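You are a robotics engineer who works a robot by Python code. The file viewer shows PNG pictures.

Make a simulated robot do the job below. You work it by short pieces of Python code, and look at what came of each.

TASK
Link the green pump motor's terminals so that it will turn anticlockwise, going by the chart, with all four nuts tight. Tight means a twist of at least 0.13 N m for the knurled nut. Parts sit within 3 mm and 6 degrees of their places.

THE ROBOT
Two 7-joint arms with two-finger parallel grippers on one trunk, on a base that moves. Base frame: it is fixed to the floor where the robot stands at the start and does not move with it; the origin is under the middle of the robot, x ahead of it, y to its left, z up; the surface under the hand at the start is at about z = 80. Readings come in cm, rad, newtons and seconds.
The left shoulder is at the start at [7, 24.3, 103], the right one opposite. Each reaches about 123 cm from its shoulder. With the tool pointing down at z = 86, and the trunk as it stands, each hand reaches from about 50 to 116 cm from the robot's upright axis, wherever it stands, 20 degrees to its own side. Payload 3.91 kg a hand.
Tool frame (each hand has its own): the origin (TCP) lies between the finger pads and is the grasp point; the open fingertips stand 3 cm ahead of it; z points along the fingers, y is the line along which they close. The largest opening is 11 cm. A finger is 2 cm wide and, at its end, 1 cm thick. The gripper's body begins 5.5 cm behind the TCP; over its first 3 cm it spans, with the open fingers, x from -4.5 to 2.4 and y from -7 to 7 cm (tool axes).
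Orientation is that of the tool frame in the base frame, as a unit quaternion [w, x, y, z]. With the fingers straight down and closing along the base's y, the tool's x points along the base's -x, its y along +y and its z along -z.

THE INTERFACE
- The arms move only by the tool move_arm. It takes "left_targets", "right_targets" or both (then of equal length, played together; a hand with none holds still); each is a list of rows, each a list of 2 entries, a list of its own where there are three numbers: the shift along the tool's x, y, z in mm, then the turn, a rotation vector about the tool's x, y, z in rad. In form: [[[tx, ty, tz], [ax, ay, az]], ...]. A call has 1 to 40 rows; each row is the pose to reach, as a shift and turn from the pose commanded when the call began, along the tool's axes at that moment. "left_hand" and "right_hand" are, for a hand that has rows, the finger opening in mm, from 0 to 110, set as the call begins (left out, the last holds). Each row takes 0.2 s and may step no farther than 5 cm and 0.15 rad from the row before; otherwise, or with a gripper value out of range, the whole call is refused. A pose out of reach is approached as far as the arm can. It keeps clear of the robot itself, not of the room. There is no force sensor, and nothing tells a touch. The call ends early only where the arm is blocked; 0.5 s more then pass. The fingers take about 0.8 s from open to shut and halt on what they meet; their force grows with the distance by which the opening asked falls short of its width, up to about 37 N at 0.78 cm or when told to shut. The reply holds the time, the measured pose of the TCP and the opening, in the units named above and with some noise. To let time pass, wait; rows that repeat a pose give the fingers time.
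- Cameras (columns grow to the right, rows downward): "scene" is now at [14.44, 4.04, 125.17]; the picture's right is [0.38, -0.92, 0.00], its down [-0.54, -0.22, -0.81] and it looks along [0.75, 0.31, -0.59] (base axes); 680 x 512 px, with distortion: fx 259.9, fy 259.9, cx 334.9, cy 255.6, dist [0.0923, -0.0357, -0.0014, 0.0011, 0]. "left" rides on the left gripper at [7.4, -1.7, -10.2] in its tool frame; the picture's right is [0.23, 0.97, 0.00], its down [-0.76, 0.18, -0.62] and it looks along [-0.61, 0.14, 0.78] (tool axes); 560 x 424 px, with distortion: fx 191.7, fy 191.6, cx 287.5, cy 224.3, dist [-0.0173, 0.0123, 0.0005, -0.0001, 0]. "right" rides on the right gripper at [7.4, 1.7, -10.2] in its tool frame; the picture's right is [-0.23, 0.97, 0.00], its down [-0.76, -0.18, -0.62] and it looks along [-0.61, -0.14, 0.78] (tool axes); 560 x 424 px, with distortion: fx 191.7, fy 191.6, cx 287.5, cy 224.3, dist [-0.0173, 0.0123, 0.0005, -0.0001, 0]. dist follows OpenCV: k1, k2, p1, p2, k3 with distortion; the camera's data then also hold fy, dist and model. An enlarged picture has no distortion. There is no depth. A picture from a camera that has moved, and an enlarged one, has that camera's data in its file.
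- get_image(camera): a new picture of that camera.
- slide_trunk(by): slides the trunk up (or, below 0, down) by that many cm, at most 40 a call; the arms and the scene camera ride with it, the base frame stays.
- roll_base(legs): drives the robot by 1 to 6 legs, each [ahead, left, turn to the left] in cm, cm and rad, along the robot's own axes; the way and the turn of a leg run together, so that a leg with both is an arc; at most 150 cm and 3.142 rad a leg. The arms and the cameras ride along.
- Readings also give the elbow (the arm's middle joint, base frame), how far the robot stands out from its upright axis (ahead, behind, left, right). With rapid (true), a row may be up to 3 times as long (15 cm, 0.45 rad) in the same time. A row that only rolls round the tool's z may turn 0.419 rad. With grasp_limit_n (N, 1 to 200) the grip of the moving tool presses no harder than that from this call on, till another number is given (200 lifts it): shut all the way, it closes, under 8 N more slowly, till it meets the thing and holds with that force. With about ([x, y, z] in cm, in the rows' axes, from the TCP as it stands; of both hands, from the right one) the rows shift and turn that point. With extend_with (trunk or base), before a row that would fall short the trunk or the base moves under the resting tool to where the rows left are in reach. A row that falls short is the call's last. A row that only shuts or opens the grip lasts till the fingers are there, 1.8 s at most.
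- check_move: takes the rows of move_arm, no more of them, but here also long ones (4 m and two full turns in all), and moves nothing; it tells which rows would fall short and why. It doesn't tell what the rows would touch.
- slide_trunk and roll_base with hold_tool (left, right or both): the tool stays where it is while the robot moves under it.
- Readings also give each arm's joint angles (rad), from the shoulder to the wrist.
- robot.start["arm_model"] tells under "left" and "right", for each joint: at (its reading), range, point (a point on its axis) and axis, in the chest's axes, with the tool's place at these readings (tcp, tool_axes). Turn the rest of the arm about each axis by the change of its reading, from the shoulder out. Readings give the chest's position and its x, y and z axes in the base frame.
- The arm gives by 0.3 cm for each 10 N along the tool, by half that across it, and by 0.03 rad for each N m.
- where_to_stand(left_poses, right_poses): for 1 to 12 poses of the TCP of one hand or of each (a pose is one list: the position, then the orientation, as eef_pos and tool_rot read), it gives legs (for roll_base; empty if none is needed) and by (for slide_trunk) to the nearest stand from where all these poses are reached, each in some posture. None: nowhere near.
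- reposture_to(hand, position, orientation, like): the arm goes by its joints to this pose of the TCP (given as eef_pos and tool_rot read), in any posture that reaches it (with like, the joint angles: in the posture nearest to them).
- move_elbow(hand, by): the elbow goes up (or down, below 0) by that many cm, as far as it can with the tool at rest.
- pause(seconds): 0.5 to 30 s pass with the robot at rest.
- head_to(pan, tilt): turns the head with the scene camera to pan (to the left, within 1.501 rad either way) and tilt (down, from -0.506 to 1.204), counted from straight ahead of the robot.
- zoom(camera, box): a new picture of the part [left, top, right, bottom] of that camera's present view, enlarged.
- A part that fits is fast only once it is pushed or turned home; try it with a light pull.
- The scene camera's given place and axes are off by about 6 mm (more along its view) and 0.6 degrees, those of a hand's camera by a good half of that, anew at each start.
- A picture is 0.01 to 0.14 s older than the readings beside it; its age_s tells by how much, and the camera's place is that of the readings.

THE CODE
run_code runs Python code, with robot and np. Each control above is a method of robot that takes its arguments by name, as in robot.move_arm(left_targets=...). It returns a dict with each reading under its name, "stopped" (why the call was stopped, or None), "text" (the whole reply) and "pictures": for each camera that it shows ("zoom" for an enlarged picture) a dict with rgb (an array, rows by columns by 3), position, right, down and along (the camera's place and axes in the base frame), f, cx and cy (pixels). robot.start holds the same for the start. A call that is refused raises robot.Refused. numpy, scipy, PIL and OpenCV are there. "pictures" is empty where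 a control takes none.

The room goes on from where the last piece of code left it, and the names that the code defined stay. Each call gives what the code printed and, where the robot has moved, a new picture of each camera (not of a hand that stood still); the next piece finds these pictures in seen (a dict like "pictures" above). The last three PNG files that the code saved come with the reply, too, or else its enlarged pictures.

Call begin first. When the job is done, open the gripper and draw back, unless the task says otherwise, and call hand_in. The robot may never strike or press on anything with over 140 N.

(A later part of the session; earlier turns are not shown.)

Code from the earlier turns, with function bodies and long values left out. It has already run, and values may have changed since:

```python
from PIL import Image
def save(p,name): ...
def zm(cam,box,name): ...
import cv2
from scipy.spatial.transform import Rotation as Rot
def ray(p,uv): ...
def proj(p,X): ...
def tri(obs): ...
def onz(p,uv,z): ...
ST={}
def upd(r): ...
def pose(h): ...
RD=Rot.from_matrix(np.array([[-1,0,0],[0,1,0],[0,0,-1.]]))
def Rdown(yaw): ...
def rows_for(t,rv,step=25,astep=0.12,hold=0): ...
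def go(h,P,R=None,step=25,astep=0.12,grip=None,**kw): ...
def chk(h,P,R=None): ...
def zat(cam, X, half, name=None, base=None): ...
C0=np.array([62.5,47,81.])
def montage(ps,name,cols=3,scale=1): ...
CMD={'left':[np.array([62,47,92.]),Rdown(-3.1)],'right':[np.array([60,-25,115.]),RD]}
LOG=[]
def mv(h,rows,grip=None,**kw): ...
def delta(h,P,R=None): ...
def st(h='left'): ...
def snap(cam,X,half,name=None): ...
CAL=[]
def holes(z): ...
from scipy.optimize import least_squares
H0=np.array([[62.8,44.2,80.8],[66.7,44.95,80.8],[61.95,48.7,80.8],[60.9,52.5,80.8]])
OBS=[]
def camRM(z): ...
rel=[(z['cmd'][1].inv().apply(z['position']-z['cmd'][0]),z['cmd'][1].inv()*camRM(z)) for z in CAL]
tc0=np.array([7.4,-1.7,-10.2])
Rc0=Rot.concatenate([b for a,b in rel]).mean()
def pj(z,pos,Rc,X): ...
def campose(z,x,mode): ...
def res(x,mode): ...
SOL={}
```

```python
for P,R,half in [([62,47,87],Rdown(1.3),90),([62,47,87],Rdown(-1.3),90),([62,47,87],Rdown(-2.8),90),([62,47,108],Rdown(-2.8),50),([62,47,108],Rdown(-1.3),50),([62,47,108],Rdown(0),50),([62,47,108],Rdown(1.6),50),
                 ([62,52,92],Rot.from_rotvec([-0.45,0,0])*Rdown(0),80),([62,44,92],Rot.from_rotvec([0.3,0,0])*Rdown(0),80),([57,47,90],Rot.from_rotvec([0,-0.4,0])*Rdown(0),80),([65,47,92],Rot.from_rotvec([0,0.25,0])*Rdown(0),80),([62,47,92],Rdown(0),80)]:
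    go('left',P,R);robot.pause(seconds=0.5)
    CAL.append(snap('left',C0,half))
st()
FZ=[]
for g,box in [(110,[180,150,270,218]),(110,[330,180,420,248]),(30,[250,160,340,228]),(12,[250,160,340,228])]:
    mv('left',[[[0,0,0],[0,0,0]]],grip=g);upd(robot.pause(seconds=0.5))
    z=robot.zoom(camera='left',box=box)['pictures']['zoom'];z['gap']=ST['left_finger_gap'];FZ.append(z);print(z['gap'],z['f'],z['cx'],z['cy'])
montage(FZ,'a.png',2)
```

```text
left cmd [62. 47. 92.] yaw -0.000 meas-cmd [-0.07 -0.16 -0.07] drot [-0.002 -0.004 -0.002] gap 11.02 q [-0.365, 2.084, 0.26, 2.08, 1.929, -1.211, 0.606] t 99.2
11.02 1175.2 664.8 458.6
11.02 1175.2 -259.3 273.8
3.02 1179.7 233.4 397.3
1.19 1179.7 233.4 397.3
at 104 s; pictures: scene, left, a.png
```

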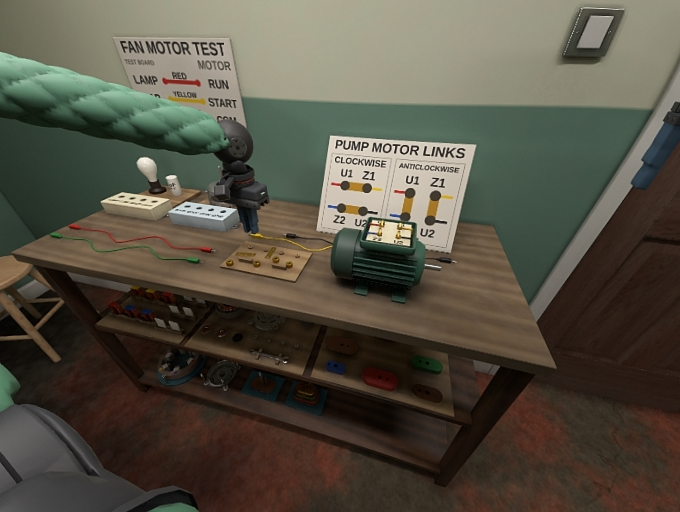

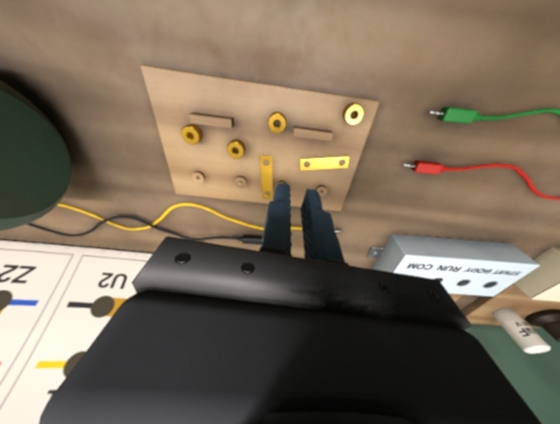

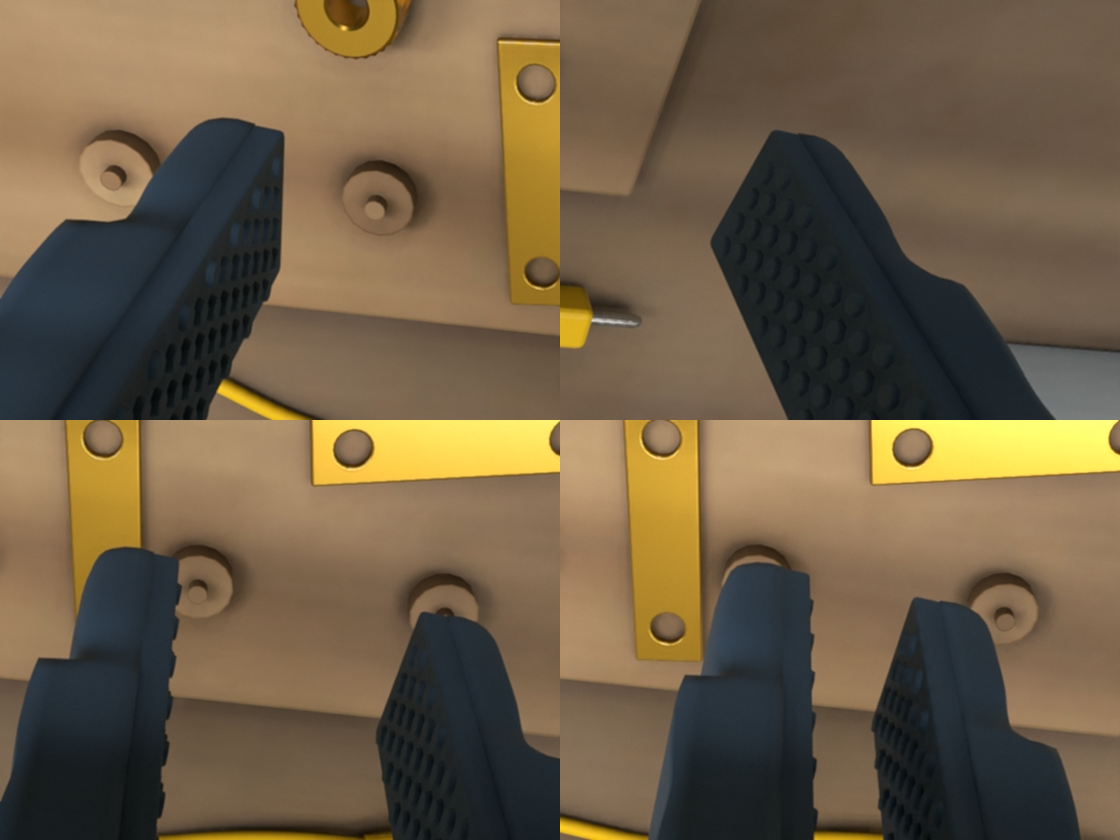

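```python
OBS=[]
xs=SOL['cmd']
for k,z in enumerate(CAL):
    pr=pj(z,*campose(z,xs,'cmd'),xs[6:18].reshape(4,3))
    for c,e in holes(z):
        d=np.linalg.norm(pr-c,axis=1)
        if d.min()<22: OBS.append((k,int(d.argmin()),c))
FO=[(0,1,-1,(284,131)),(0,-1,-1,(280,270)),(1,1,1,(213,130)),(1,-1,1,(151,243)),(2,1,-1,(179,139)),(2,1,1,(423,192)),(2,-1,1,(377,313)),(3,1,-1,(249,154)),(3,1,1,(355,177)),(3,-1,1,(312,302))]
def res2(x,mode,wf):
    o=list(res(x[:20],mode))
    w,e,zt=x[20:23]
    for k,sx,sy,uv in FO:
        X=[sx*w,sy*(FZ[k]['gap']/2+e),zt]
        o+=list((pj(FZ[k],tc0+x[:3],Rc0*Rot.from_rotvec(x[3:6]),X)[0]-uv)*wf)
    o+=[(w-1)/0.1,(e-0.03)/0.1,(zt-3)/0.3]
    return np.array(o)
for mode in['given','cmd']:
  for wf in [0,0.7]:
    s=least_squares(res2,np.r_[np.zeros(6),H0.ravel(),0,0,1,0.03,3],args=(mode,wf));SOL[mode,wf]=s.x
    H=s.x[6:18].reshape(4,3)
    print(mode,wf,s.x[:3],s.x[3:6]*1000,s.x[18:20]*1000,s.x[20:],'rms',np.sqrt(np.mean(s.fun[:2*len(OBS)]**2)));print(H,np.linalg.norm(H[0]-H[1]),np.linalg.norm(H[2]-H[3]))
    rr=s.fun[:2*len(OBS)].reshape(-1,2)
    for k in range(len(CAL)): print(k,rr[[i for i,o in enumerate(OBS) if o[0]==k]].mean(0).round(1),end='; ')
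    print('\n fing',res2(s.x,mode,1)[-23:-3].round(1))
print(np.mean([l[3]-l[1] for l in LOG],0),np.std([l[3]-l[1] for l in LOG],0),np.mean([(l[4]*l[2].inv()).as_rotvec() for l in LOG],0)*1000,np.mean([(l[2].inv()*l[4]).as_rotvec() for l in LOG],0)*1000)
```

```text
given 0 [ 0.251 -0.666 -0.317] [-0.474 -4.41   1.047] [0. 0.] [1.   0.03 3.  ] rms 1.7756957672088984
[[62.877 43.962 80.828]
 [66.828 44.717 80.82 ]
 [62.018 48.574 80.822]
 [60.895 52.441 80.818]] 4.02254607382623 4.026160182525187
0 [0.7 1.1]; 1 [3.  0.3]; 2 [2.3 0.8]; 3 [0.8 0.9]; 4 [0.  0.3]; 5 [0.1 0.2]; 6 [-3.3 -1.7]; 7 [-0.3  2.2]; 8 [-1.3 -2. ]; 9 [-1.6  1.2]; 10 [-0.9 -0. ]; 11 [ 3.2 -2.7]; 12 [ 0.  -0.7]; 13 [ 0.6 -0.4]; 14 [-2.6 -0.7]; 15 [-0.2  1.3]; 16 [-3.1 -0.5]; 17 [-0.  -2.5]; 18 [3.4 0.2]; 19 [-2.2  3. ]; 20 [-0.1 -1.4]; 21 [ 4.3 -2.9]; 22 [-1.6  0.1]; 23 [2. 3.]; 
 fing [ 5.1  3.   5.   5.9 -2.6 -4.9 -5.1 -1.3  3.7  0.3 -5.  -3.7 -4.6  0.7  5.   0.2 -5.5 -3.  -3.3 -0.5]
given 0.7 [ 0.226 -0.711 -0.304] [-0.277 -0.724 -3.444] [-0. -0.] [0.976 0.093 3.005] rms 1.7809146493135097
[[62.894 43.971 80.831]
 [66.837 44.748 80.823]
 [62.009 48.574 80.824]
 [60.865 52.431 80.821]] 4.019212649403444 4.023074262293564
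0 [0.7 1.1]; 1 [3.1 0.3]; 2 [2.4 0.8]; 3 [0.8 0.9]; 4 [0.1 0.3]; 5 [-0.6  0.1]; 6 [-3.3 -1.7]; 7 [-0.3  2.2]; 8 [-1.3 -2. ]; 9 [-1.6  1.2]; 10 [-0.9 -0. ]; 11 [ 3.3 -2.7]; 12 [ 0.1 -0.7]; 13 [ 0.7 -0.4]; 14 [-2.5 -0.8]; 15 [-0.2  1.3]; 16 [-3.1 -0.5]; 17 [ 0.  -2.5]; 18 [3.4 0.2]; 19 [-2.2  3.1]; 20 [-0.  -1.5]; 21 [ 4.2 -3. ]; 22 [-1.6  0.1]; 23 [2.1 3. ]; 
 fing [ 0.   0.9 -0.4  1.   0.7 -0.6 -1.3 -0.2 -1.   0.2 -0.4 -0.6 -0.   0.5  0.3  0.4 -0.7 -0.2  1.3 -1.1]
cmd 0 [ 0.131 -0.753 -0.179] [ -0.355   6.274 -16.102] [-1.764  3.052] [1.   0.03 3.  ] rms 1.444802886331832
[[62.962 44.017 80.93 ]
 [66.863 44.837 80.925]
 [62.015 48.56  80.926]
 [60.834 52.371 80.921]] 3.986538453883554 3.9900195915532164
0 [-0.7 -3. ]; 1 [1.4 1.3]; 2 [-0.9  0.5]; 3 [ 2.4 -2.1]; 4 [-0.  2.]; 5 [1.  0.8]; 6 [0.  1.4]; 7 [ 0.4 -0.3]; 8 [-0.6 -0.8]; 9 [-0.4 -1.4]; 10 [ 1.6 -0.8]; 11 [-1.2 -1.9]; 12 [2.6 0.1]; 13 [ 0.5 -1.5]; 14 [-0.8  1.9]; 15 [0.  1.8]; 16 [ 0.1 -1.6]; 17 [-0.7  0.2]; 18 [ 0.4 -0.6]; 19 [-1.   2.9]; 20 [0.9 2. ]; 21 [-0.7 -0.9]; 22 [-3.3  0.5]; 23 [-1.  -0.6]; 
 fing [ 1.7 -7.6 -1.3 -2.4 -1.2  3.1 -6.9  6.3  3.9 -2.7 -3.5 -1.5 -6.4  3.2  5.7 -1.2 -4.3 -2.3 -5.4  0.7]
cmd 0.7 [ 0.207 -0.709 -0.257] [-1.346  0.408 -7.62 ] [-1.832  2.968] [0.971 0.084 2.996] rms 1.48642357436022
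[[62.937 43.99  80.927]
 [66.863 44.774 80.923]
 [62.033 48.562 80.923]
 [60.886 52.402 80.918]] 4.003535858295117 4.007428116861768
0 [-0.5 -2.9]; 1 [1.6 1.4]; 2 [-0.9  0.7]; 3 [ 2.3 -2. ]; 4 [-0.  2.]; 5 [2.4 0.6]; 6 [0.1 1.4]; 7 [ 0.5 -0.3]; 8 [-0.5 -0.8]; 9 [-0.4 -1.5]; 10 [ 1.6 -0.8]; 11 [-1.1 -2. ]; 12 [ 2.8 -0.1]; 13 [ 0.6 -1.5]; 14 [-0.5  1.9]; 15 [-0.2  1.8]; 16 [-0.1 -1.6]; 17 [-0.9  0.3]; 18 [ 0.2 -0.7]; 19 [-0.9  2.8]; 20 [0.9 2.3]; 21 [-0.4 -0.8]; 22 [-3.3  0.6]; 23 [-1.  -0.5]; 
 fing [-0.7 -1.2 -1.7 -1.3  0.8  1.3 -1.6  1.1 -0.6 -0.3 -0.8 -0.1 -0.9  0.6  0.9  0.3 -1.3 -0.   0.2 -1.3]
[-0.14  -0.11  -0.088] [0.072 0.076 0.076] [ 0.509 -1.323 -2.618] [-0.233 -1.707  2.699]
at 104 s; pictures: none, as the robot has not moved
```

```python
XC=SOL['cmd',0.7].copy()
TC=tc0+XC[:3];RC=Rc0*Rot.from_rotvec(XC[3:6]);TILT=Rot.from_rotvec([XC[18]*0.5,XC[19]*0.5,0])
def cal(z):
    # corrected copy of a left picture
    p,Rt=z['cmd'];Rt=Rot.from_rotvec([XC[18],XC[19],0])*Rt
    M=(Rt*RC).as_matrix()
    o={k:v for k,v in z.items()};o.update(position=p+Rt.apply(TC),right=M[:,0],down=M[:,1],along=M[:,2]);return o
def toolcam(z):
    M=RC.as_matrix();o=dict(z);o.update(position=TC.copy(),right=M[:,0],down=M[:,1],along=M[:,2]);return o
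def rect(z,c,zz,half,s=50,grid=True):
    # top view, up=+x, left=+y ; s px per cm
    n=int(2*half*s);g=(np.arange(n)-n/2+0.5)/s
    Yg,Xg=np.meshgrid(c[1]-g,c[0]-g)
    uv=proj(z,np.stack([Xg.ravel(),Yg.ravel(),np.full(n*n,zz)],1)).reshape(n,n,2).astype(np.float32)
    im=cv2.remap(np.asarray(z['rgb']).astype(np.uint8),uv[...,0],uv[...,1],cv2.INTER_CUBIC)
    if grid:
        for k in range(int(np.ceil(c[0]-half)),int(c[0]+half)+1):
            v=int(round((c[0]-k)*s+n/2));cv2.line(im,(0,v),(8,v),(0,255,255),1);cv2.putText(im,str(k),(9,v+4),0,0.35,(0,255,255),1)
        for k in range(int(np.ceil(c[1]-half)),int(c[1]+half)+1):
            u=int(round((c[1]-k)*s+n/2));cv2.line(im,(u,0),(u,8),(0,255,255),1);cv2.putText(im,str(k),(u-7,20),0,0.35,(0,255,255),1)
    return im
Image.fromarray(rect(cal(CAL[17]),[62,46],80.95,12,40)).save('a.png')
montage([rect(cal(CAL[k]),[62.5,46],80.95,6,50) for k in (23,7,2,0)],'b.png',2)
montage([rect(cal(CAL[k]),[60,45],81.85,10,32) for k in (15,16,17,18)],'c.png',2)
```

```text
at 104 s; pictures: a.png, b.png, c.png
```

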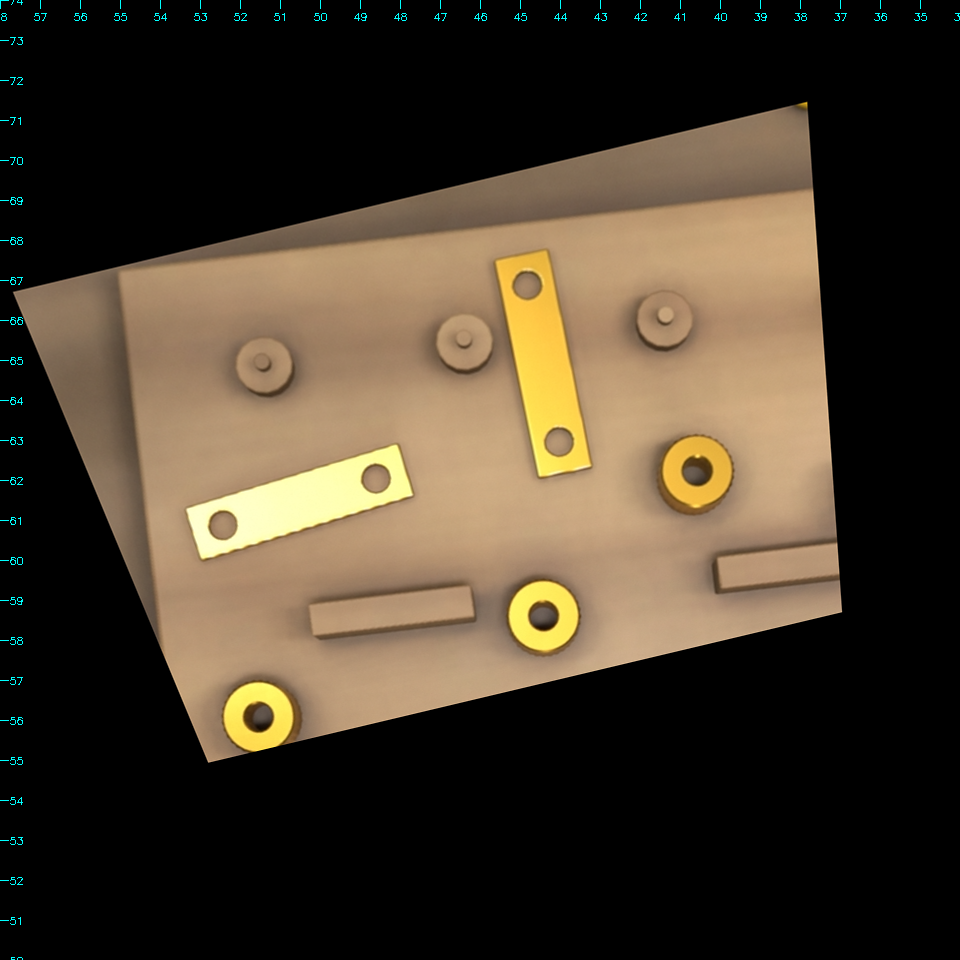

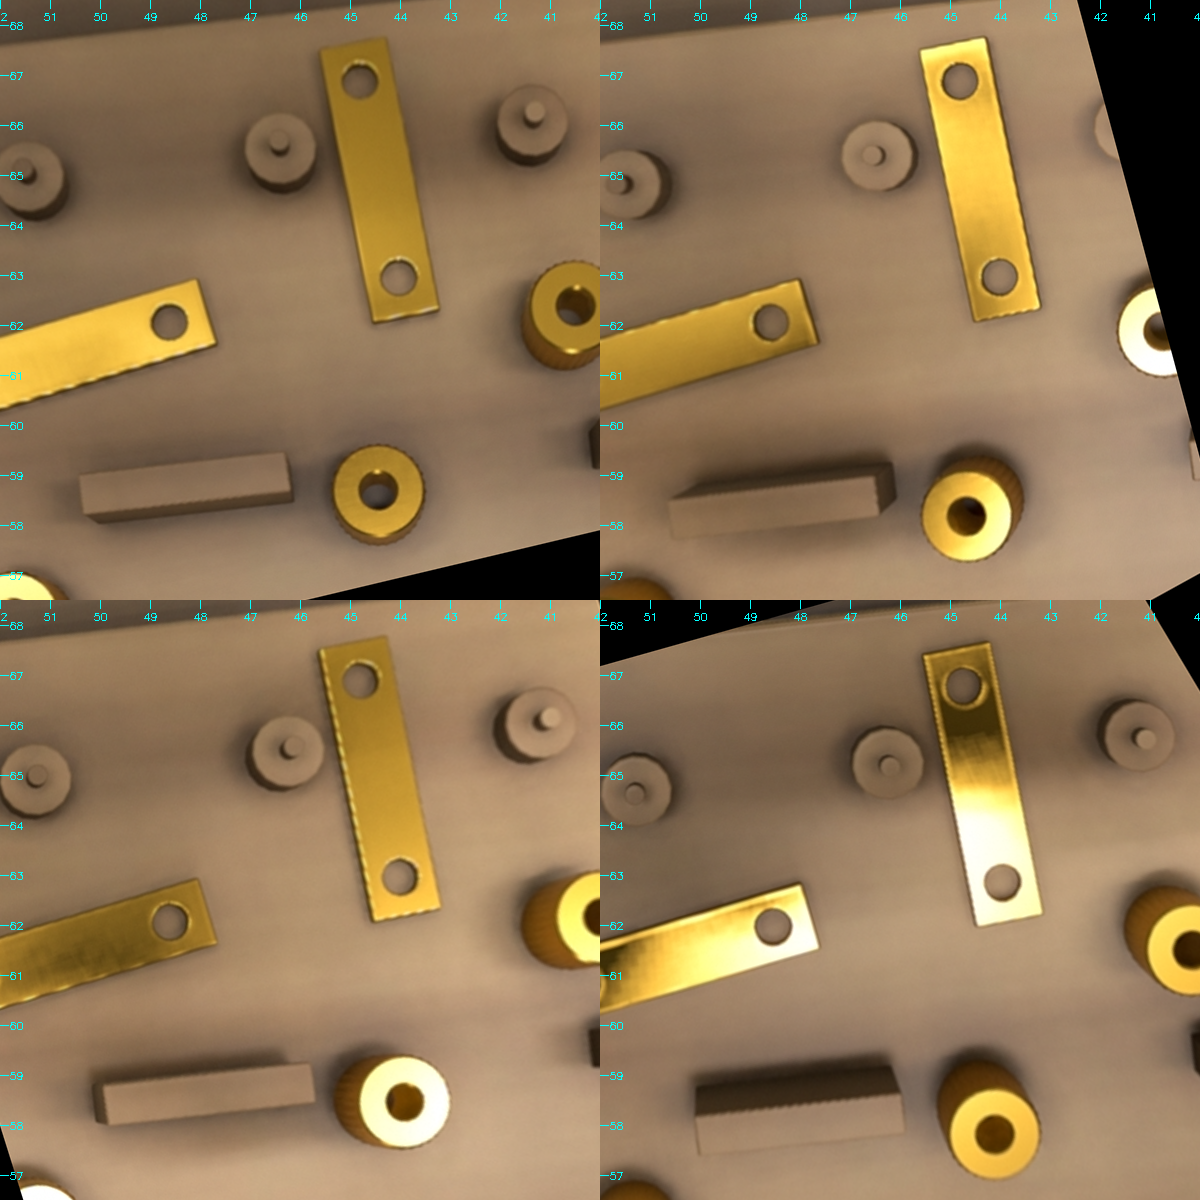

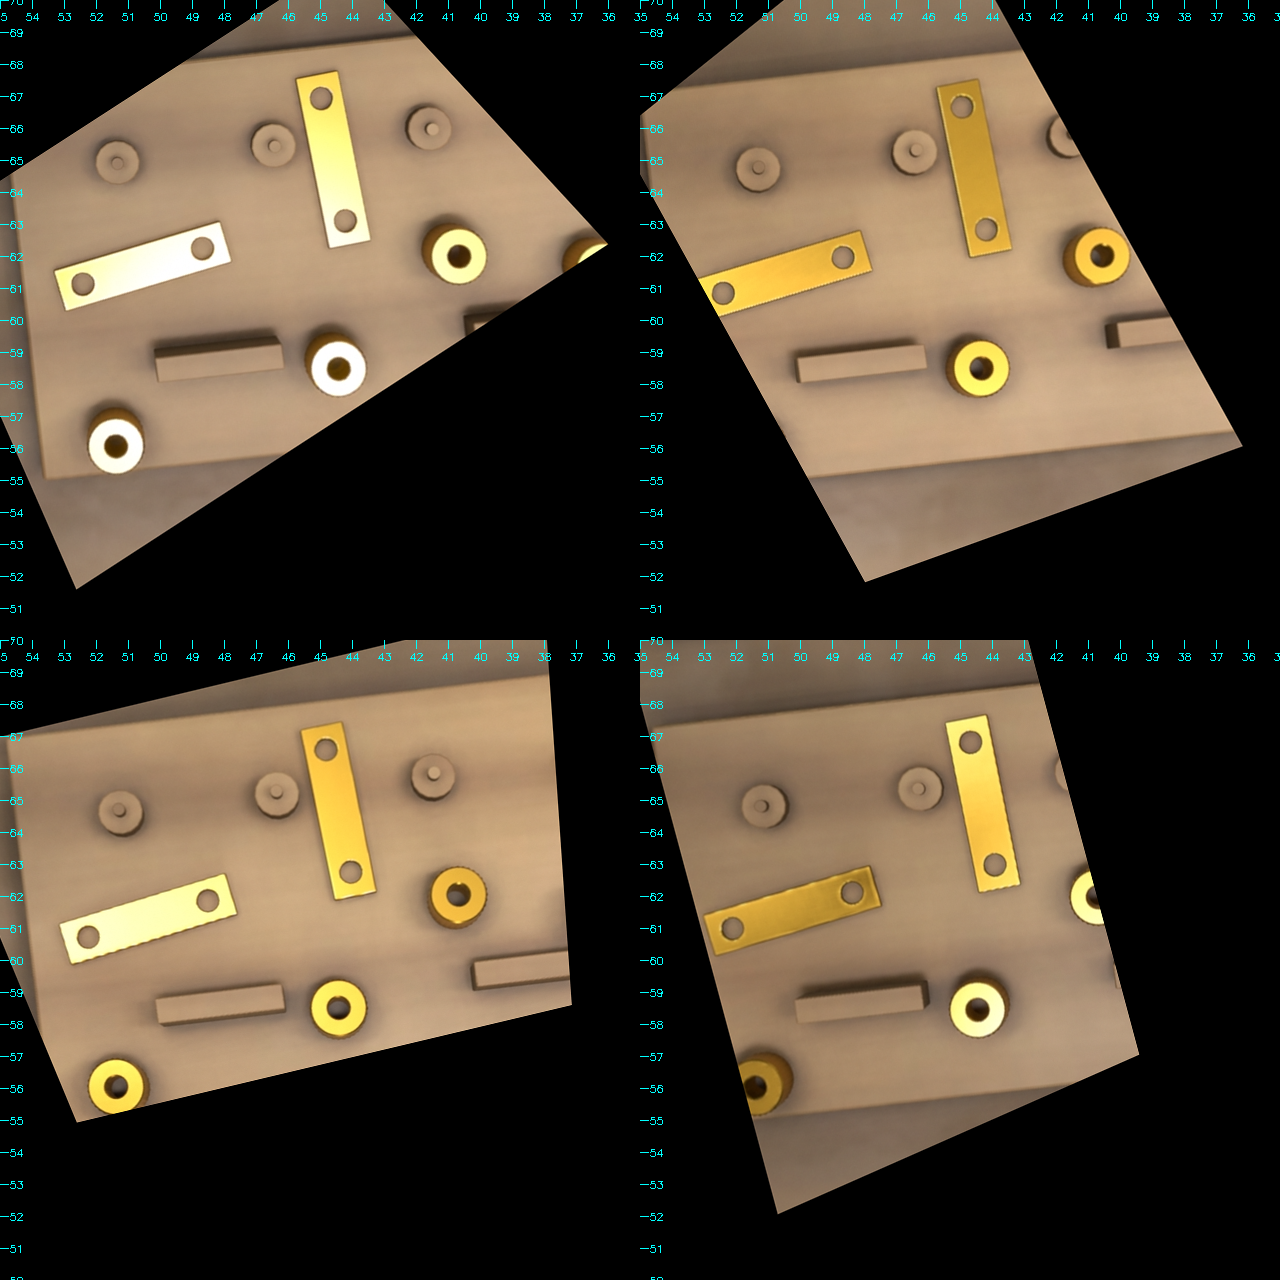

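```python
go('left',[62,47,108],Rdown(0),grip=110)
M0=np.array([65.7,11.5,96.5])
print(chk('left',[65.7,11.5,106],Rdown(0)))
MV=[]
for P,yaw in [([65.7,11.5,106],0),([65.7,11.5,104],-1.44),([65.7,11.5,104],-2.9),([65.7,11.5,104],-0.7),([65.7,11.5,104],1.7),([58,11.5,104],0.13)]:
    go('left',P,Rdown(yaw));robot.pause(seconds=0.5)
    MV.append(snap('left',M0,75));st()
montage(MV,'a.png',3)
```

```text
every row is in reach
left cmd [ 65.7  11.5 106. ] yaw 0.000 meas-cmd [-0.22 -0.31 -0.19] drot [ 0.002  0.    -0.004] gap 11.0 q [-0.754, 2.506, 1.023, 1.99, 2.152, -1.339, 1.101] t 110.0
left cmd [ 65.7  11.5 104. ] yaw -1.440 meas-cmd [-0.29 -0.22 -0.13] drot [-0.001 -0.002 -0.009] gap 11.0 q [-0.941, 2.438, 1.222, 2.007, 2.025, -1.449, -0.255] t 113.4
left cmd [ 65.7  11.5 104. ] yaw -2.900 meas-cmd [-0.26 -0.19 -0.18] drot [ 0.     0.    -0.001] gap 11.0 q [-0.944, 2.438, 1.223, 2.007, 2.023, -1.449, -1.707] t 117.0
left cmd [ 65.7  11.5 104. ] yaw -0.700 meas-cmd [-0.29 -0.21 -0.22] drot [-0.001 -0.002 -0.002] gap 11.0 q [-0.768, 2.506, 1.004, 2.005, 2.133, -1.306, 0.408] t 121.8
left cmd [ 65.7  11.5 104. ] yaw 1.700 meas-cmd [-0.19 -0.17 -0.13] drot [ 0.004  0.002 -0.   ] gap 11.0 q [-0.714, 2.539, 0.934, 2.005, 2.173, -1.262, 2.782] t 127.0
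left cmd [ 58.   11.5 104. ] yaw 0.130 meas-cmd [-0.12 -0.15 -0.31] drot [ 0.008 -0.001 -0.002] gap 11.0 q [-0.855, 2.405, 1.194, 2.169, 2.063, -1.407, 1.417] t 130.7
at 131 s; pictures: scene, left, a.png
```

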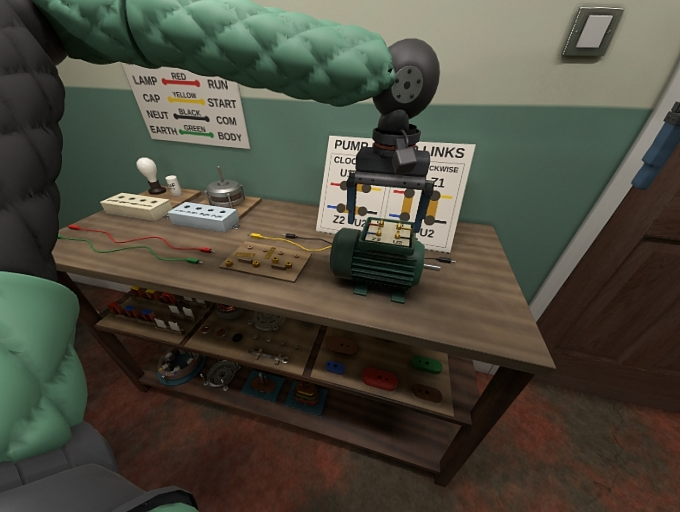

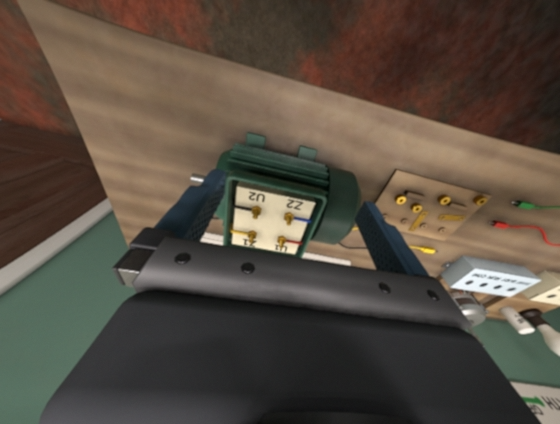

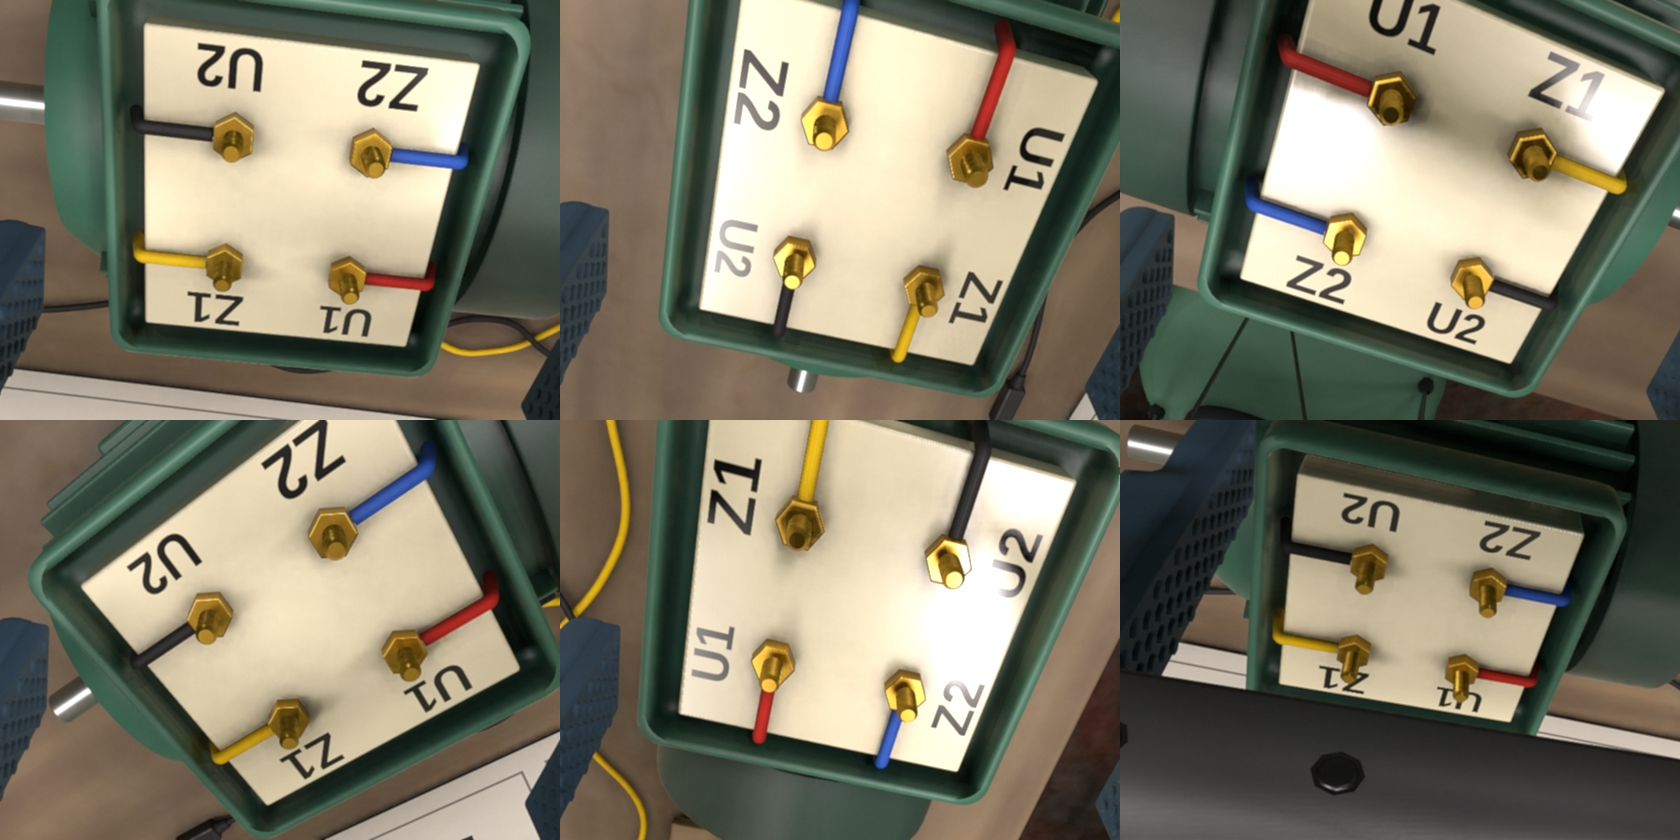

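```python
tips={'U2':[(232,153),(792,280),(1476,299),(206,634),(954,578),(1365,587)],'Z2':[(376,169),(823,139),(1341,255),(337,552),(908,714),(1488,610)],
'Z1':[(224,283),(928,309),(1538,172),(290,739),(797,541),(1350,676)],'U1':[(351,294),(977,177),(1391,114),(411,673),(768,684),(1461,695)]}
cor={'U2':[(144,24),(699,308),(1512,363),(82,584),(1075,482),(1296,475)],'Z2':[(479,64),None,(1240,279),None,(958,771),(1583,532)],'Z1':[(145,321),(974,365),(1664,91),(268,804),None,(1279,684)],'U1':[(406,346),(1093,79),None,(520,670),(679,713),(1511,721)]}
def un(k,uv): return (uv[0]-k%3*560,uv[1]-k//3*420)
STUD={};COR={}
for n,l in tips.items():
    X,e=tri([(cal(MV[k]),un(k,uv)) for k,uv in enumerate(l)]);STUD[n]=X;print(n,X,e)
for n,l in cor.items():
    X,e=tri([(cal(MV[k]),un(k,uv)) for k,uv in enumerate(l) if uv]);COR[n]=X;print('corner',n,X,e)
for a,b in[('U1','Z2'),('Z1','U2'),('U1','Z1'),('Z2','U2')]:
    d=STUD[a]-STUD[b];print(a,b,np.linalg.norm(d),np.arctan2(d[1],d[0]))
zb=np.mean([c[2] for c in COR.values()])
montage([rect(cal(MV[k]),[65.9,11.3],zb+0.45,6.5,40) for k in range(6)],'a.png',3)
```

```text
U2 [64.427  9.247 96.714] [0.076, 0.039, 0.059, 0.043, 0.012, 0.036]
Z2 [63.934 13.22  96.723] [0.063, 0.03, 0.013, 0.05, 0.006, 0.074]
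Z1 [68.357  9.773 96.717] [0.066, 0.064, 0.08, 0.07, 0.033, 0.045]
U1 [67.89  13.71  96.677] [0.076, 0.043, 0.065, 0.013, 0.065, 0.048]
corner U2 [62.199  6.372 95.141] [0.032, 0.018, 0.078, 0.111, 0.041, 0.08]
corner Z2 [61.014 15.422 95.086] [0.062, 0.038, 0.028, 0.071]
corner Z1 [71.247  7.504 95.126] [0.008, 0.076, 0.063, 0.08, 0.051]
corner U1 [70.103 16.587 95.036] [0.074, 0.093, 0.03, 0.044, 0.032]
U1 Z2 3.985837760943349 0.12331314645233177
Z1 U2 3.9652844461130576 0.13283672104157876
U1 Z1 3.965721037434739 1.6890398545392782
Z2 U2 4.0032431541085005 1.6942022984151828
at 131 s; pictures: a.png
```

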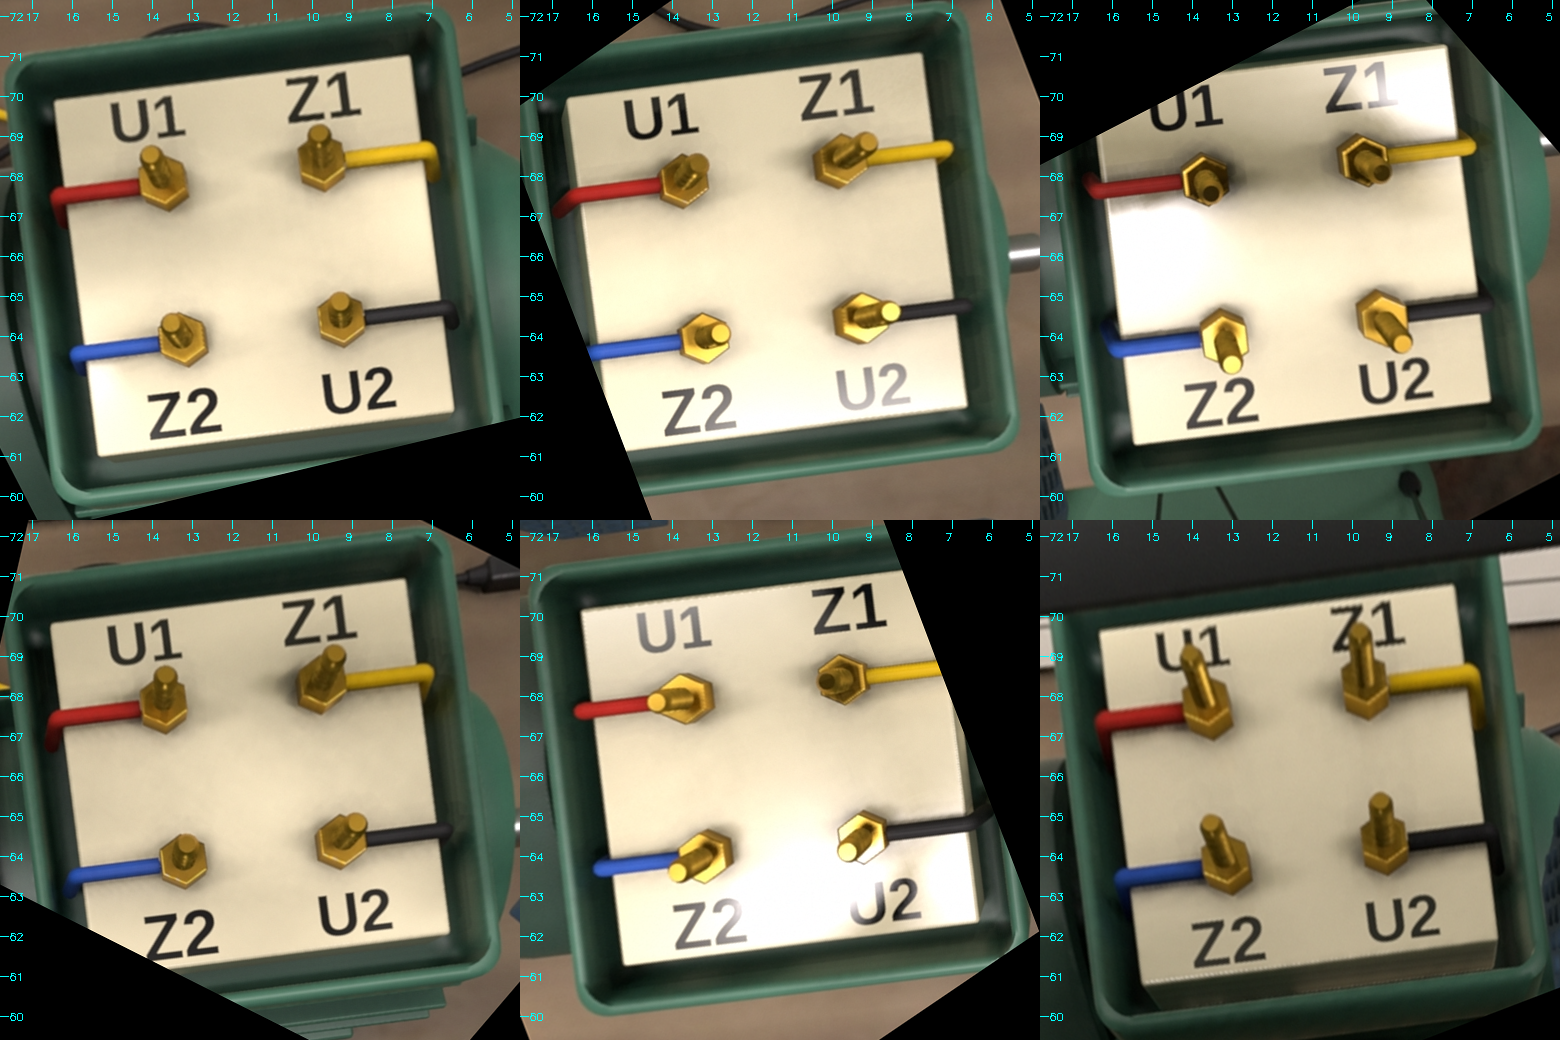

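```python
go('left',[62,25,106],Rdown(0))
RO=Rot.from_rotvec([1.45,0,0])*RD
print(chk('right',[68,-20,108],RO)); print(chk('right',[70,-9,100],RO))
```

```text
every row is in reach
every row is in reach
at 133 s; pictures: scene, left
```

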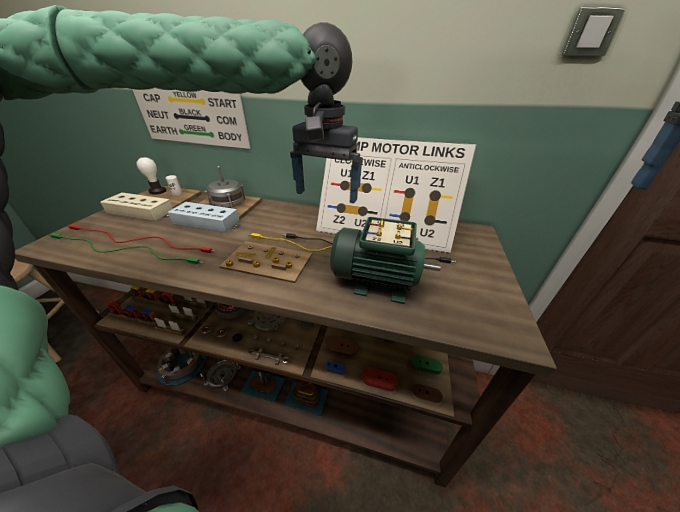

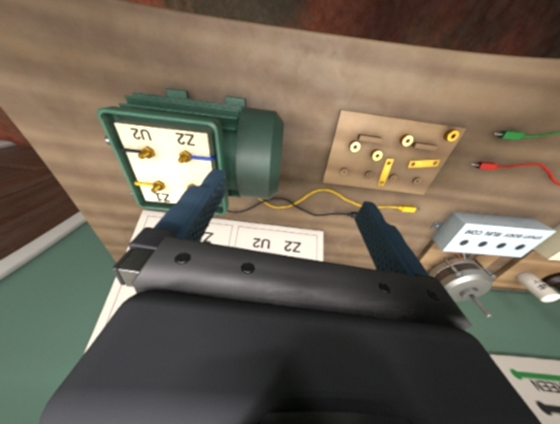

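```python
go('right',[66,-18,108],RO,grip=0,astep=0.08);st('right');print(ST['right_elbow'])
```

```text
right cmd [ 66. -18. 108.] yaw 0.000 meas-cmd [-0.03 -0.08 -0.03] drot [0.002 0.001 0.001] gap 0.01 q [1.377, 1.159, -1.178, 2.063, -0.403, 0.756, -2.676] t 138.5
[31.59, -72.33, 99.5]
at 139 s; pictures: scene, right
```

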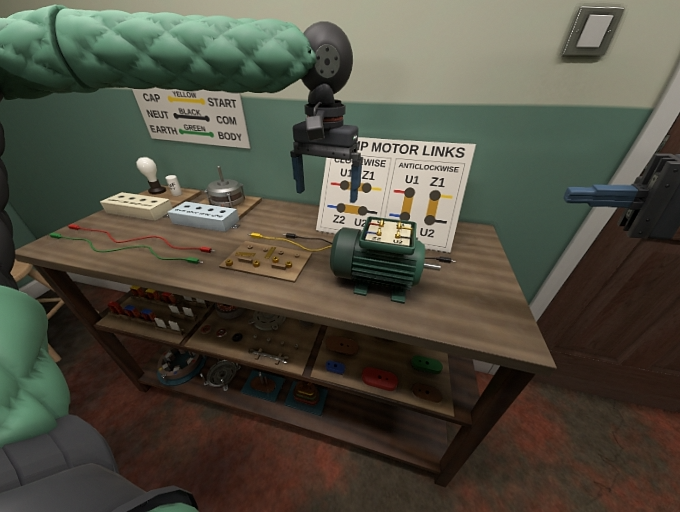

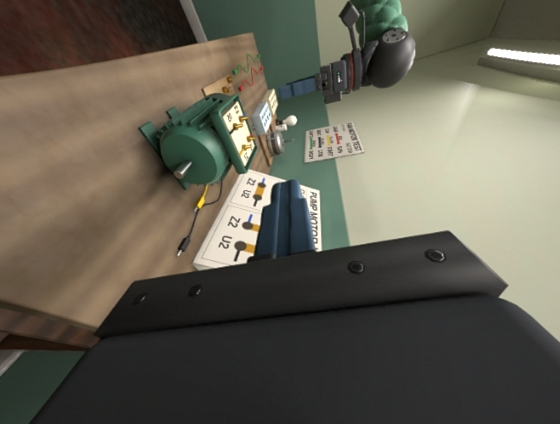

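```python
go('right',[70,-8,97.5],RO);st('right');print(ST['right_elbow'])
robot.pause(seconds=0.5)
def upright(z,X,halfw,halfh,s=100):
    # virtual level camera aimed at X; s px per cm at X
    o=np.array(z['position'],float);a=np.array(X)-o;D=np.linalg.norm(a);a/=D
    r=np.cross(a,[0,0,1]);r/=np.linalg.norm(r);d=np.cross(a,r)
    W,H=int(2*halfw*s),int(2*halfh*s)
    v=dict(position=o,right=r,down=d,along=a,f=D*s,cx=W/2,cy=H/2)
    U,V=np.meshgrid(np.arange(W),np.arange(H))
    P=np.array(X)+((U.ravel()-W/2)/s)[:,None]*r+((V.ravel()-H/2)/s)[:,None]*d
    uv=proj(z,P).reshape(H,W,2).astype(np.float32)
    v['rgb']=cv2.remap(np.asarray(z['rgb']).astype(np.uint8),uv[...,0],uv[...,1],cv2.INTER_CUBIC)
    return v
MC=np.mean(list(STUD.values()),0)
zr=snap('right',MC,46,'b.png');print(zr['position'],zr['f'])
u=upright(zr,MC,5,3);save(u,'a.png')
print({n:proj(u,X)[0] for n,X in STUD.items()})
```

```text
right cmd [70.  -8.  97.5] yaw 0.000 meas-cmd [ 0.   -0.13  0.13] drot [ 0.002 -0.001  0.001] gap 0.01 q [1.288, 0.97, -1.264, 2.009, -0.522, 0.616, -2.738] t 141.0
[39.53, -66.7, 94.11]
[ 62.63 -17.94 100.55] 1152.2
{'U2': array([342.653, 333.318]), 'Z2': array([270.292, 280.715]), 'Z1': array([751.379, 318.477]), 'U1': array([635.256, 274.072])}
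at 142 s; pictures: scene, right, b.png, a.png
```

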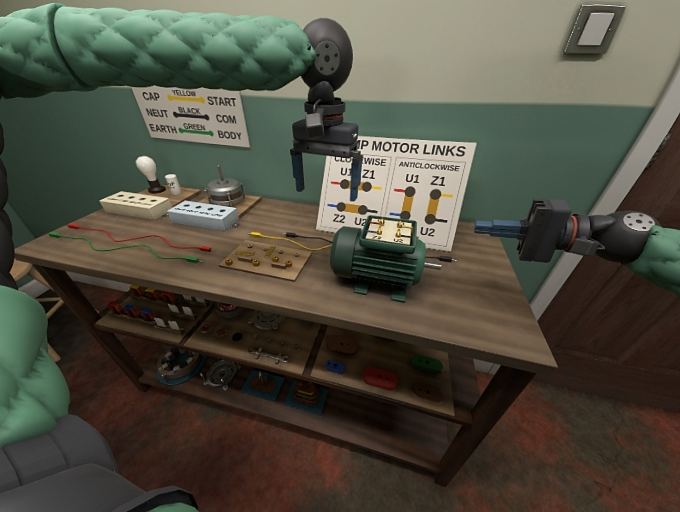

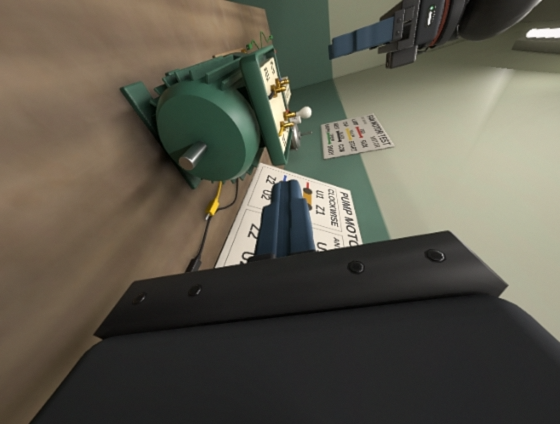

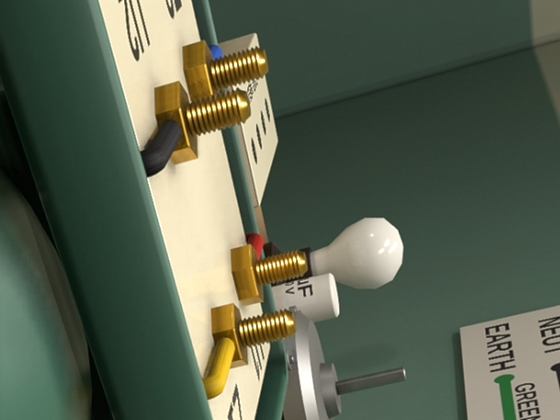

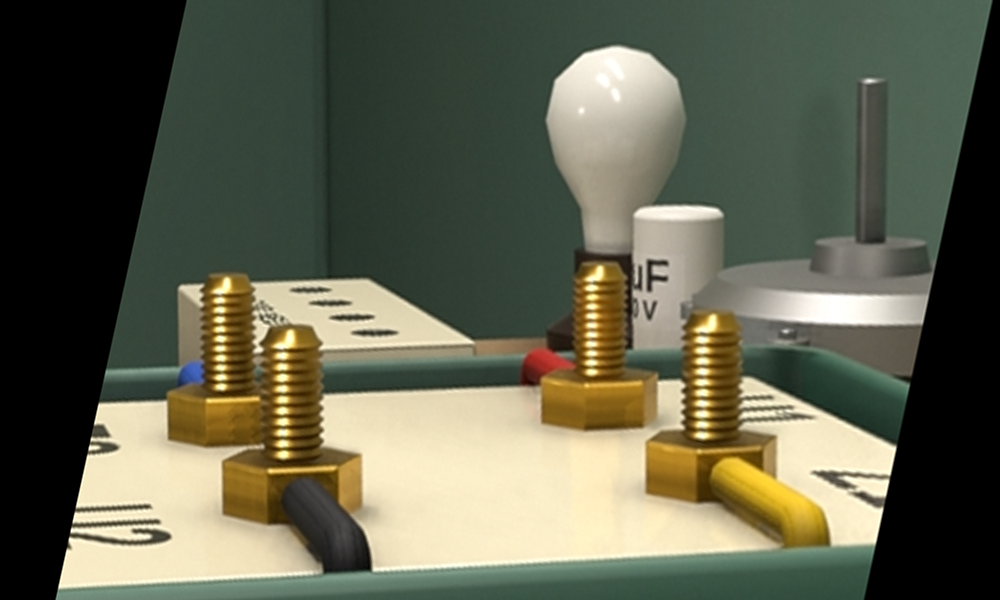

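```python
HB=XC[6:18].reshape(4,3)
LA=(HB[0]+HB[1])/2;yA=np.arctan2(*(HB[1]-HB[0])[[1,0]])-np.pi/2
LB=(HB[2]+HB[3])/2;yB=np.arctan2(*(HB[3]-HB[2])[[1,0]])-np.pi/2
print(LA,yA,LB,yB)
go('left',[LA[0],LA[1],104],Rdown(yA),grip=65)
go('left',[LA[0],LA[1],88],Rdown(yA))
go('left',[LA[0],LA[1],84.6],Rdown(yA),step=8);robot.pause(seconds=0.5);st()
def lz(half=60,name=None,zt=3):
    p,R=CMD['left'];r=upd(robot.get_image(camera='left'));full=r['pictures']['left']
    u,v=proj(toolcam(full),[0,0,zt])[0];hh=half*0.75
    z=robot.zoom(camera='left',box=[int(u-half),int(v-hh),int(u+half),int(v+hh)])['pictures']['zoom']
    z['cmd']=(p.copy(),R);z['st']=dict(ST)
    if name: save(z,name)
    return z
def holes_tool(z,sep=4.0):
    hs=holes(z);t=toolcam(z)
    return [(c,onz(t,c,3.0)) for c,e in hs]
def link_in_tool(z,zg=3.0):
    t=toolcam(z);hs=[c for c,e in holes(z)]
    out=[]
    for sy in(-1,1):
        pr=proj(t,[0,2*sy,zg])[0];out.append(min(hs,key=lambda c:np.linalg.norm(c-pr)))
    a,b=[onz(t,c,zg) for c in out]
    k=4.0/np.linalg.norm(a-b)
    a,b=[TC+(X-TC)*k for X in(a,b)]
    return (a+b)/2,np.arctan2(b[0]-a[0],b[1]-a[1]),out
z=lz(62,'a.png');print(link_in_tool(z,3.7))
zs=snap('scene',LA+[0,0,1],45,'b.png')
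```

```text
[64.9   44.382 80.925] -1.373674968209064 [61.46  50.482 80.921] 0.29029374060458313
left cmd [64.9   44.382 84.6  ] yaw -1.374 meas-cmd [-0.28  -0.172  0.   ] drot [ 0.    -0.003  0.001] gap 6.53 q [-0.846, 1.939, 0.73, 2.056, 1.71, -1.321, -0.641] t 147.7
(array([0.046, 0.011, 3.637]), np.float64(-0.0026060829368238013), [array([175.534, 171.267]), array([384.627, 216.275])])
at 148 s; pictures: scene, left, a.png, b.png
```

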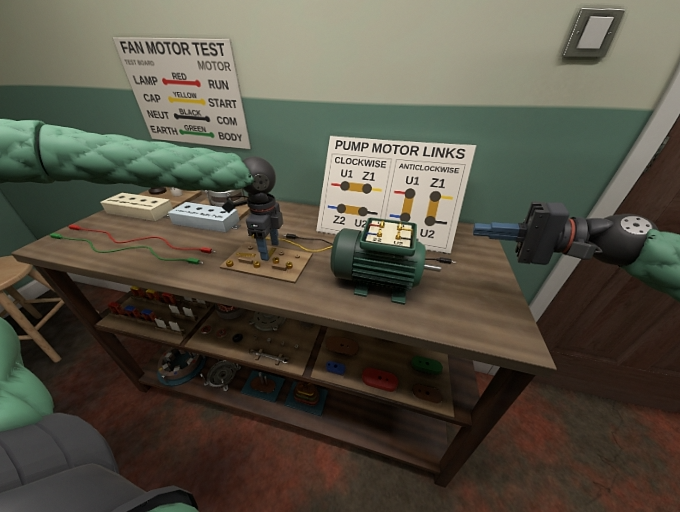

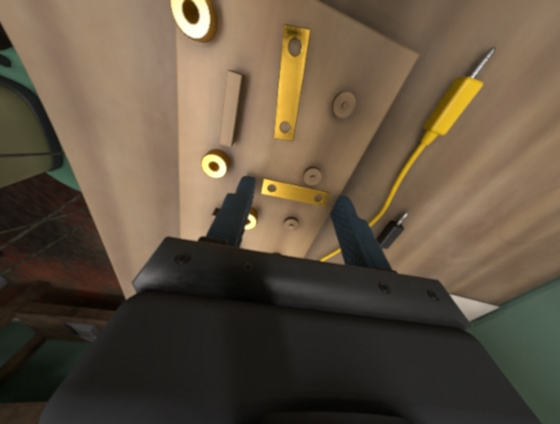

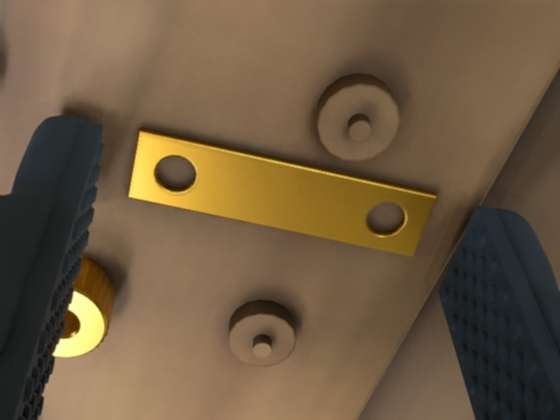

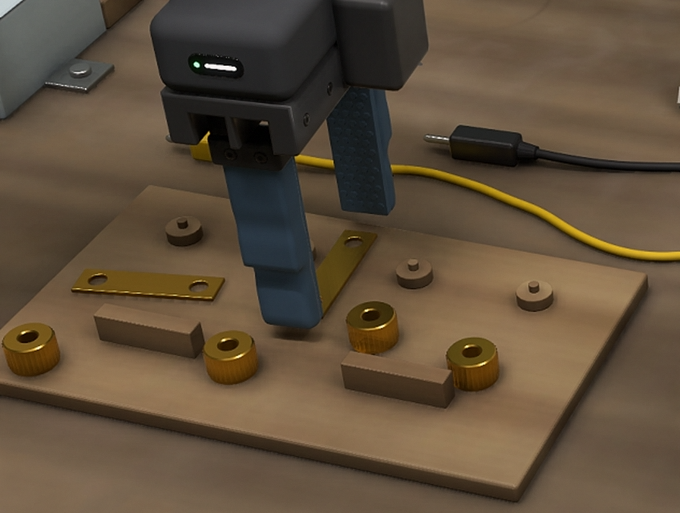

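```python
def rel(h,d,step=5,grip=None,hold=0,**kw):
    p,R=CMD[h];return mv(h,rows_for(R.inv().apply(np.array(d,float))*10,[0,0,0],step,hold=hold),grip,**kw)
for zc in [84.2,84.05,83.95,83.85,83.75]:
    go('left',[LA[0],LA[1],zc],Rdown(yA),step=3)
    z=lz(62,'a.png');c,a,px=link_in_tool(z,3.2);print(zc,c,round(a,4),np.mean(px,0),ST['left_eef_pos'])
```

```text
84.2 [-0.02   0.066  3.212] -0.0024 [282.702 209.08 ] [64.68, 44.37, 84.05]
84.05 [-0.031 -0.02   3.15 ] -0.0031 [278.017 210.407] [64.82, 44.34, 83.96]
83.95 [0.048 0.053 3.088] -0.0028 [283.159 209.259] [64.65, 44.16, 83.82]
83.85 [0.006 0.016 2.983] -0.0022 [280.722 213.808] [64.83, 44.3, 83.85]
83.75 [0.006 0.007 2.977] -0.002 [280.24 213.89] [64.83, 44.31, 83.84]
at 152 s; pictures: scene, left, a.png
```

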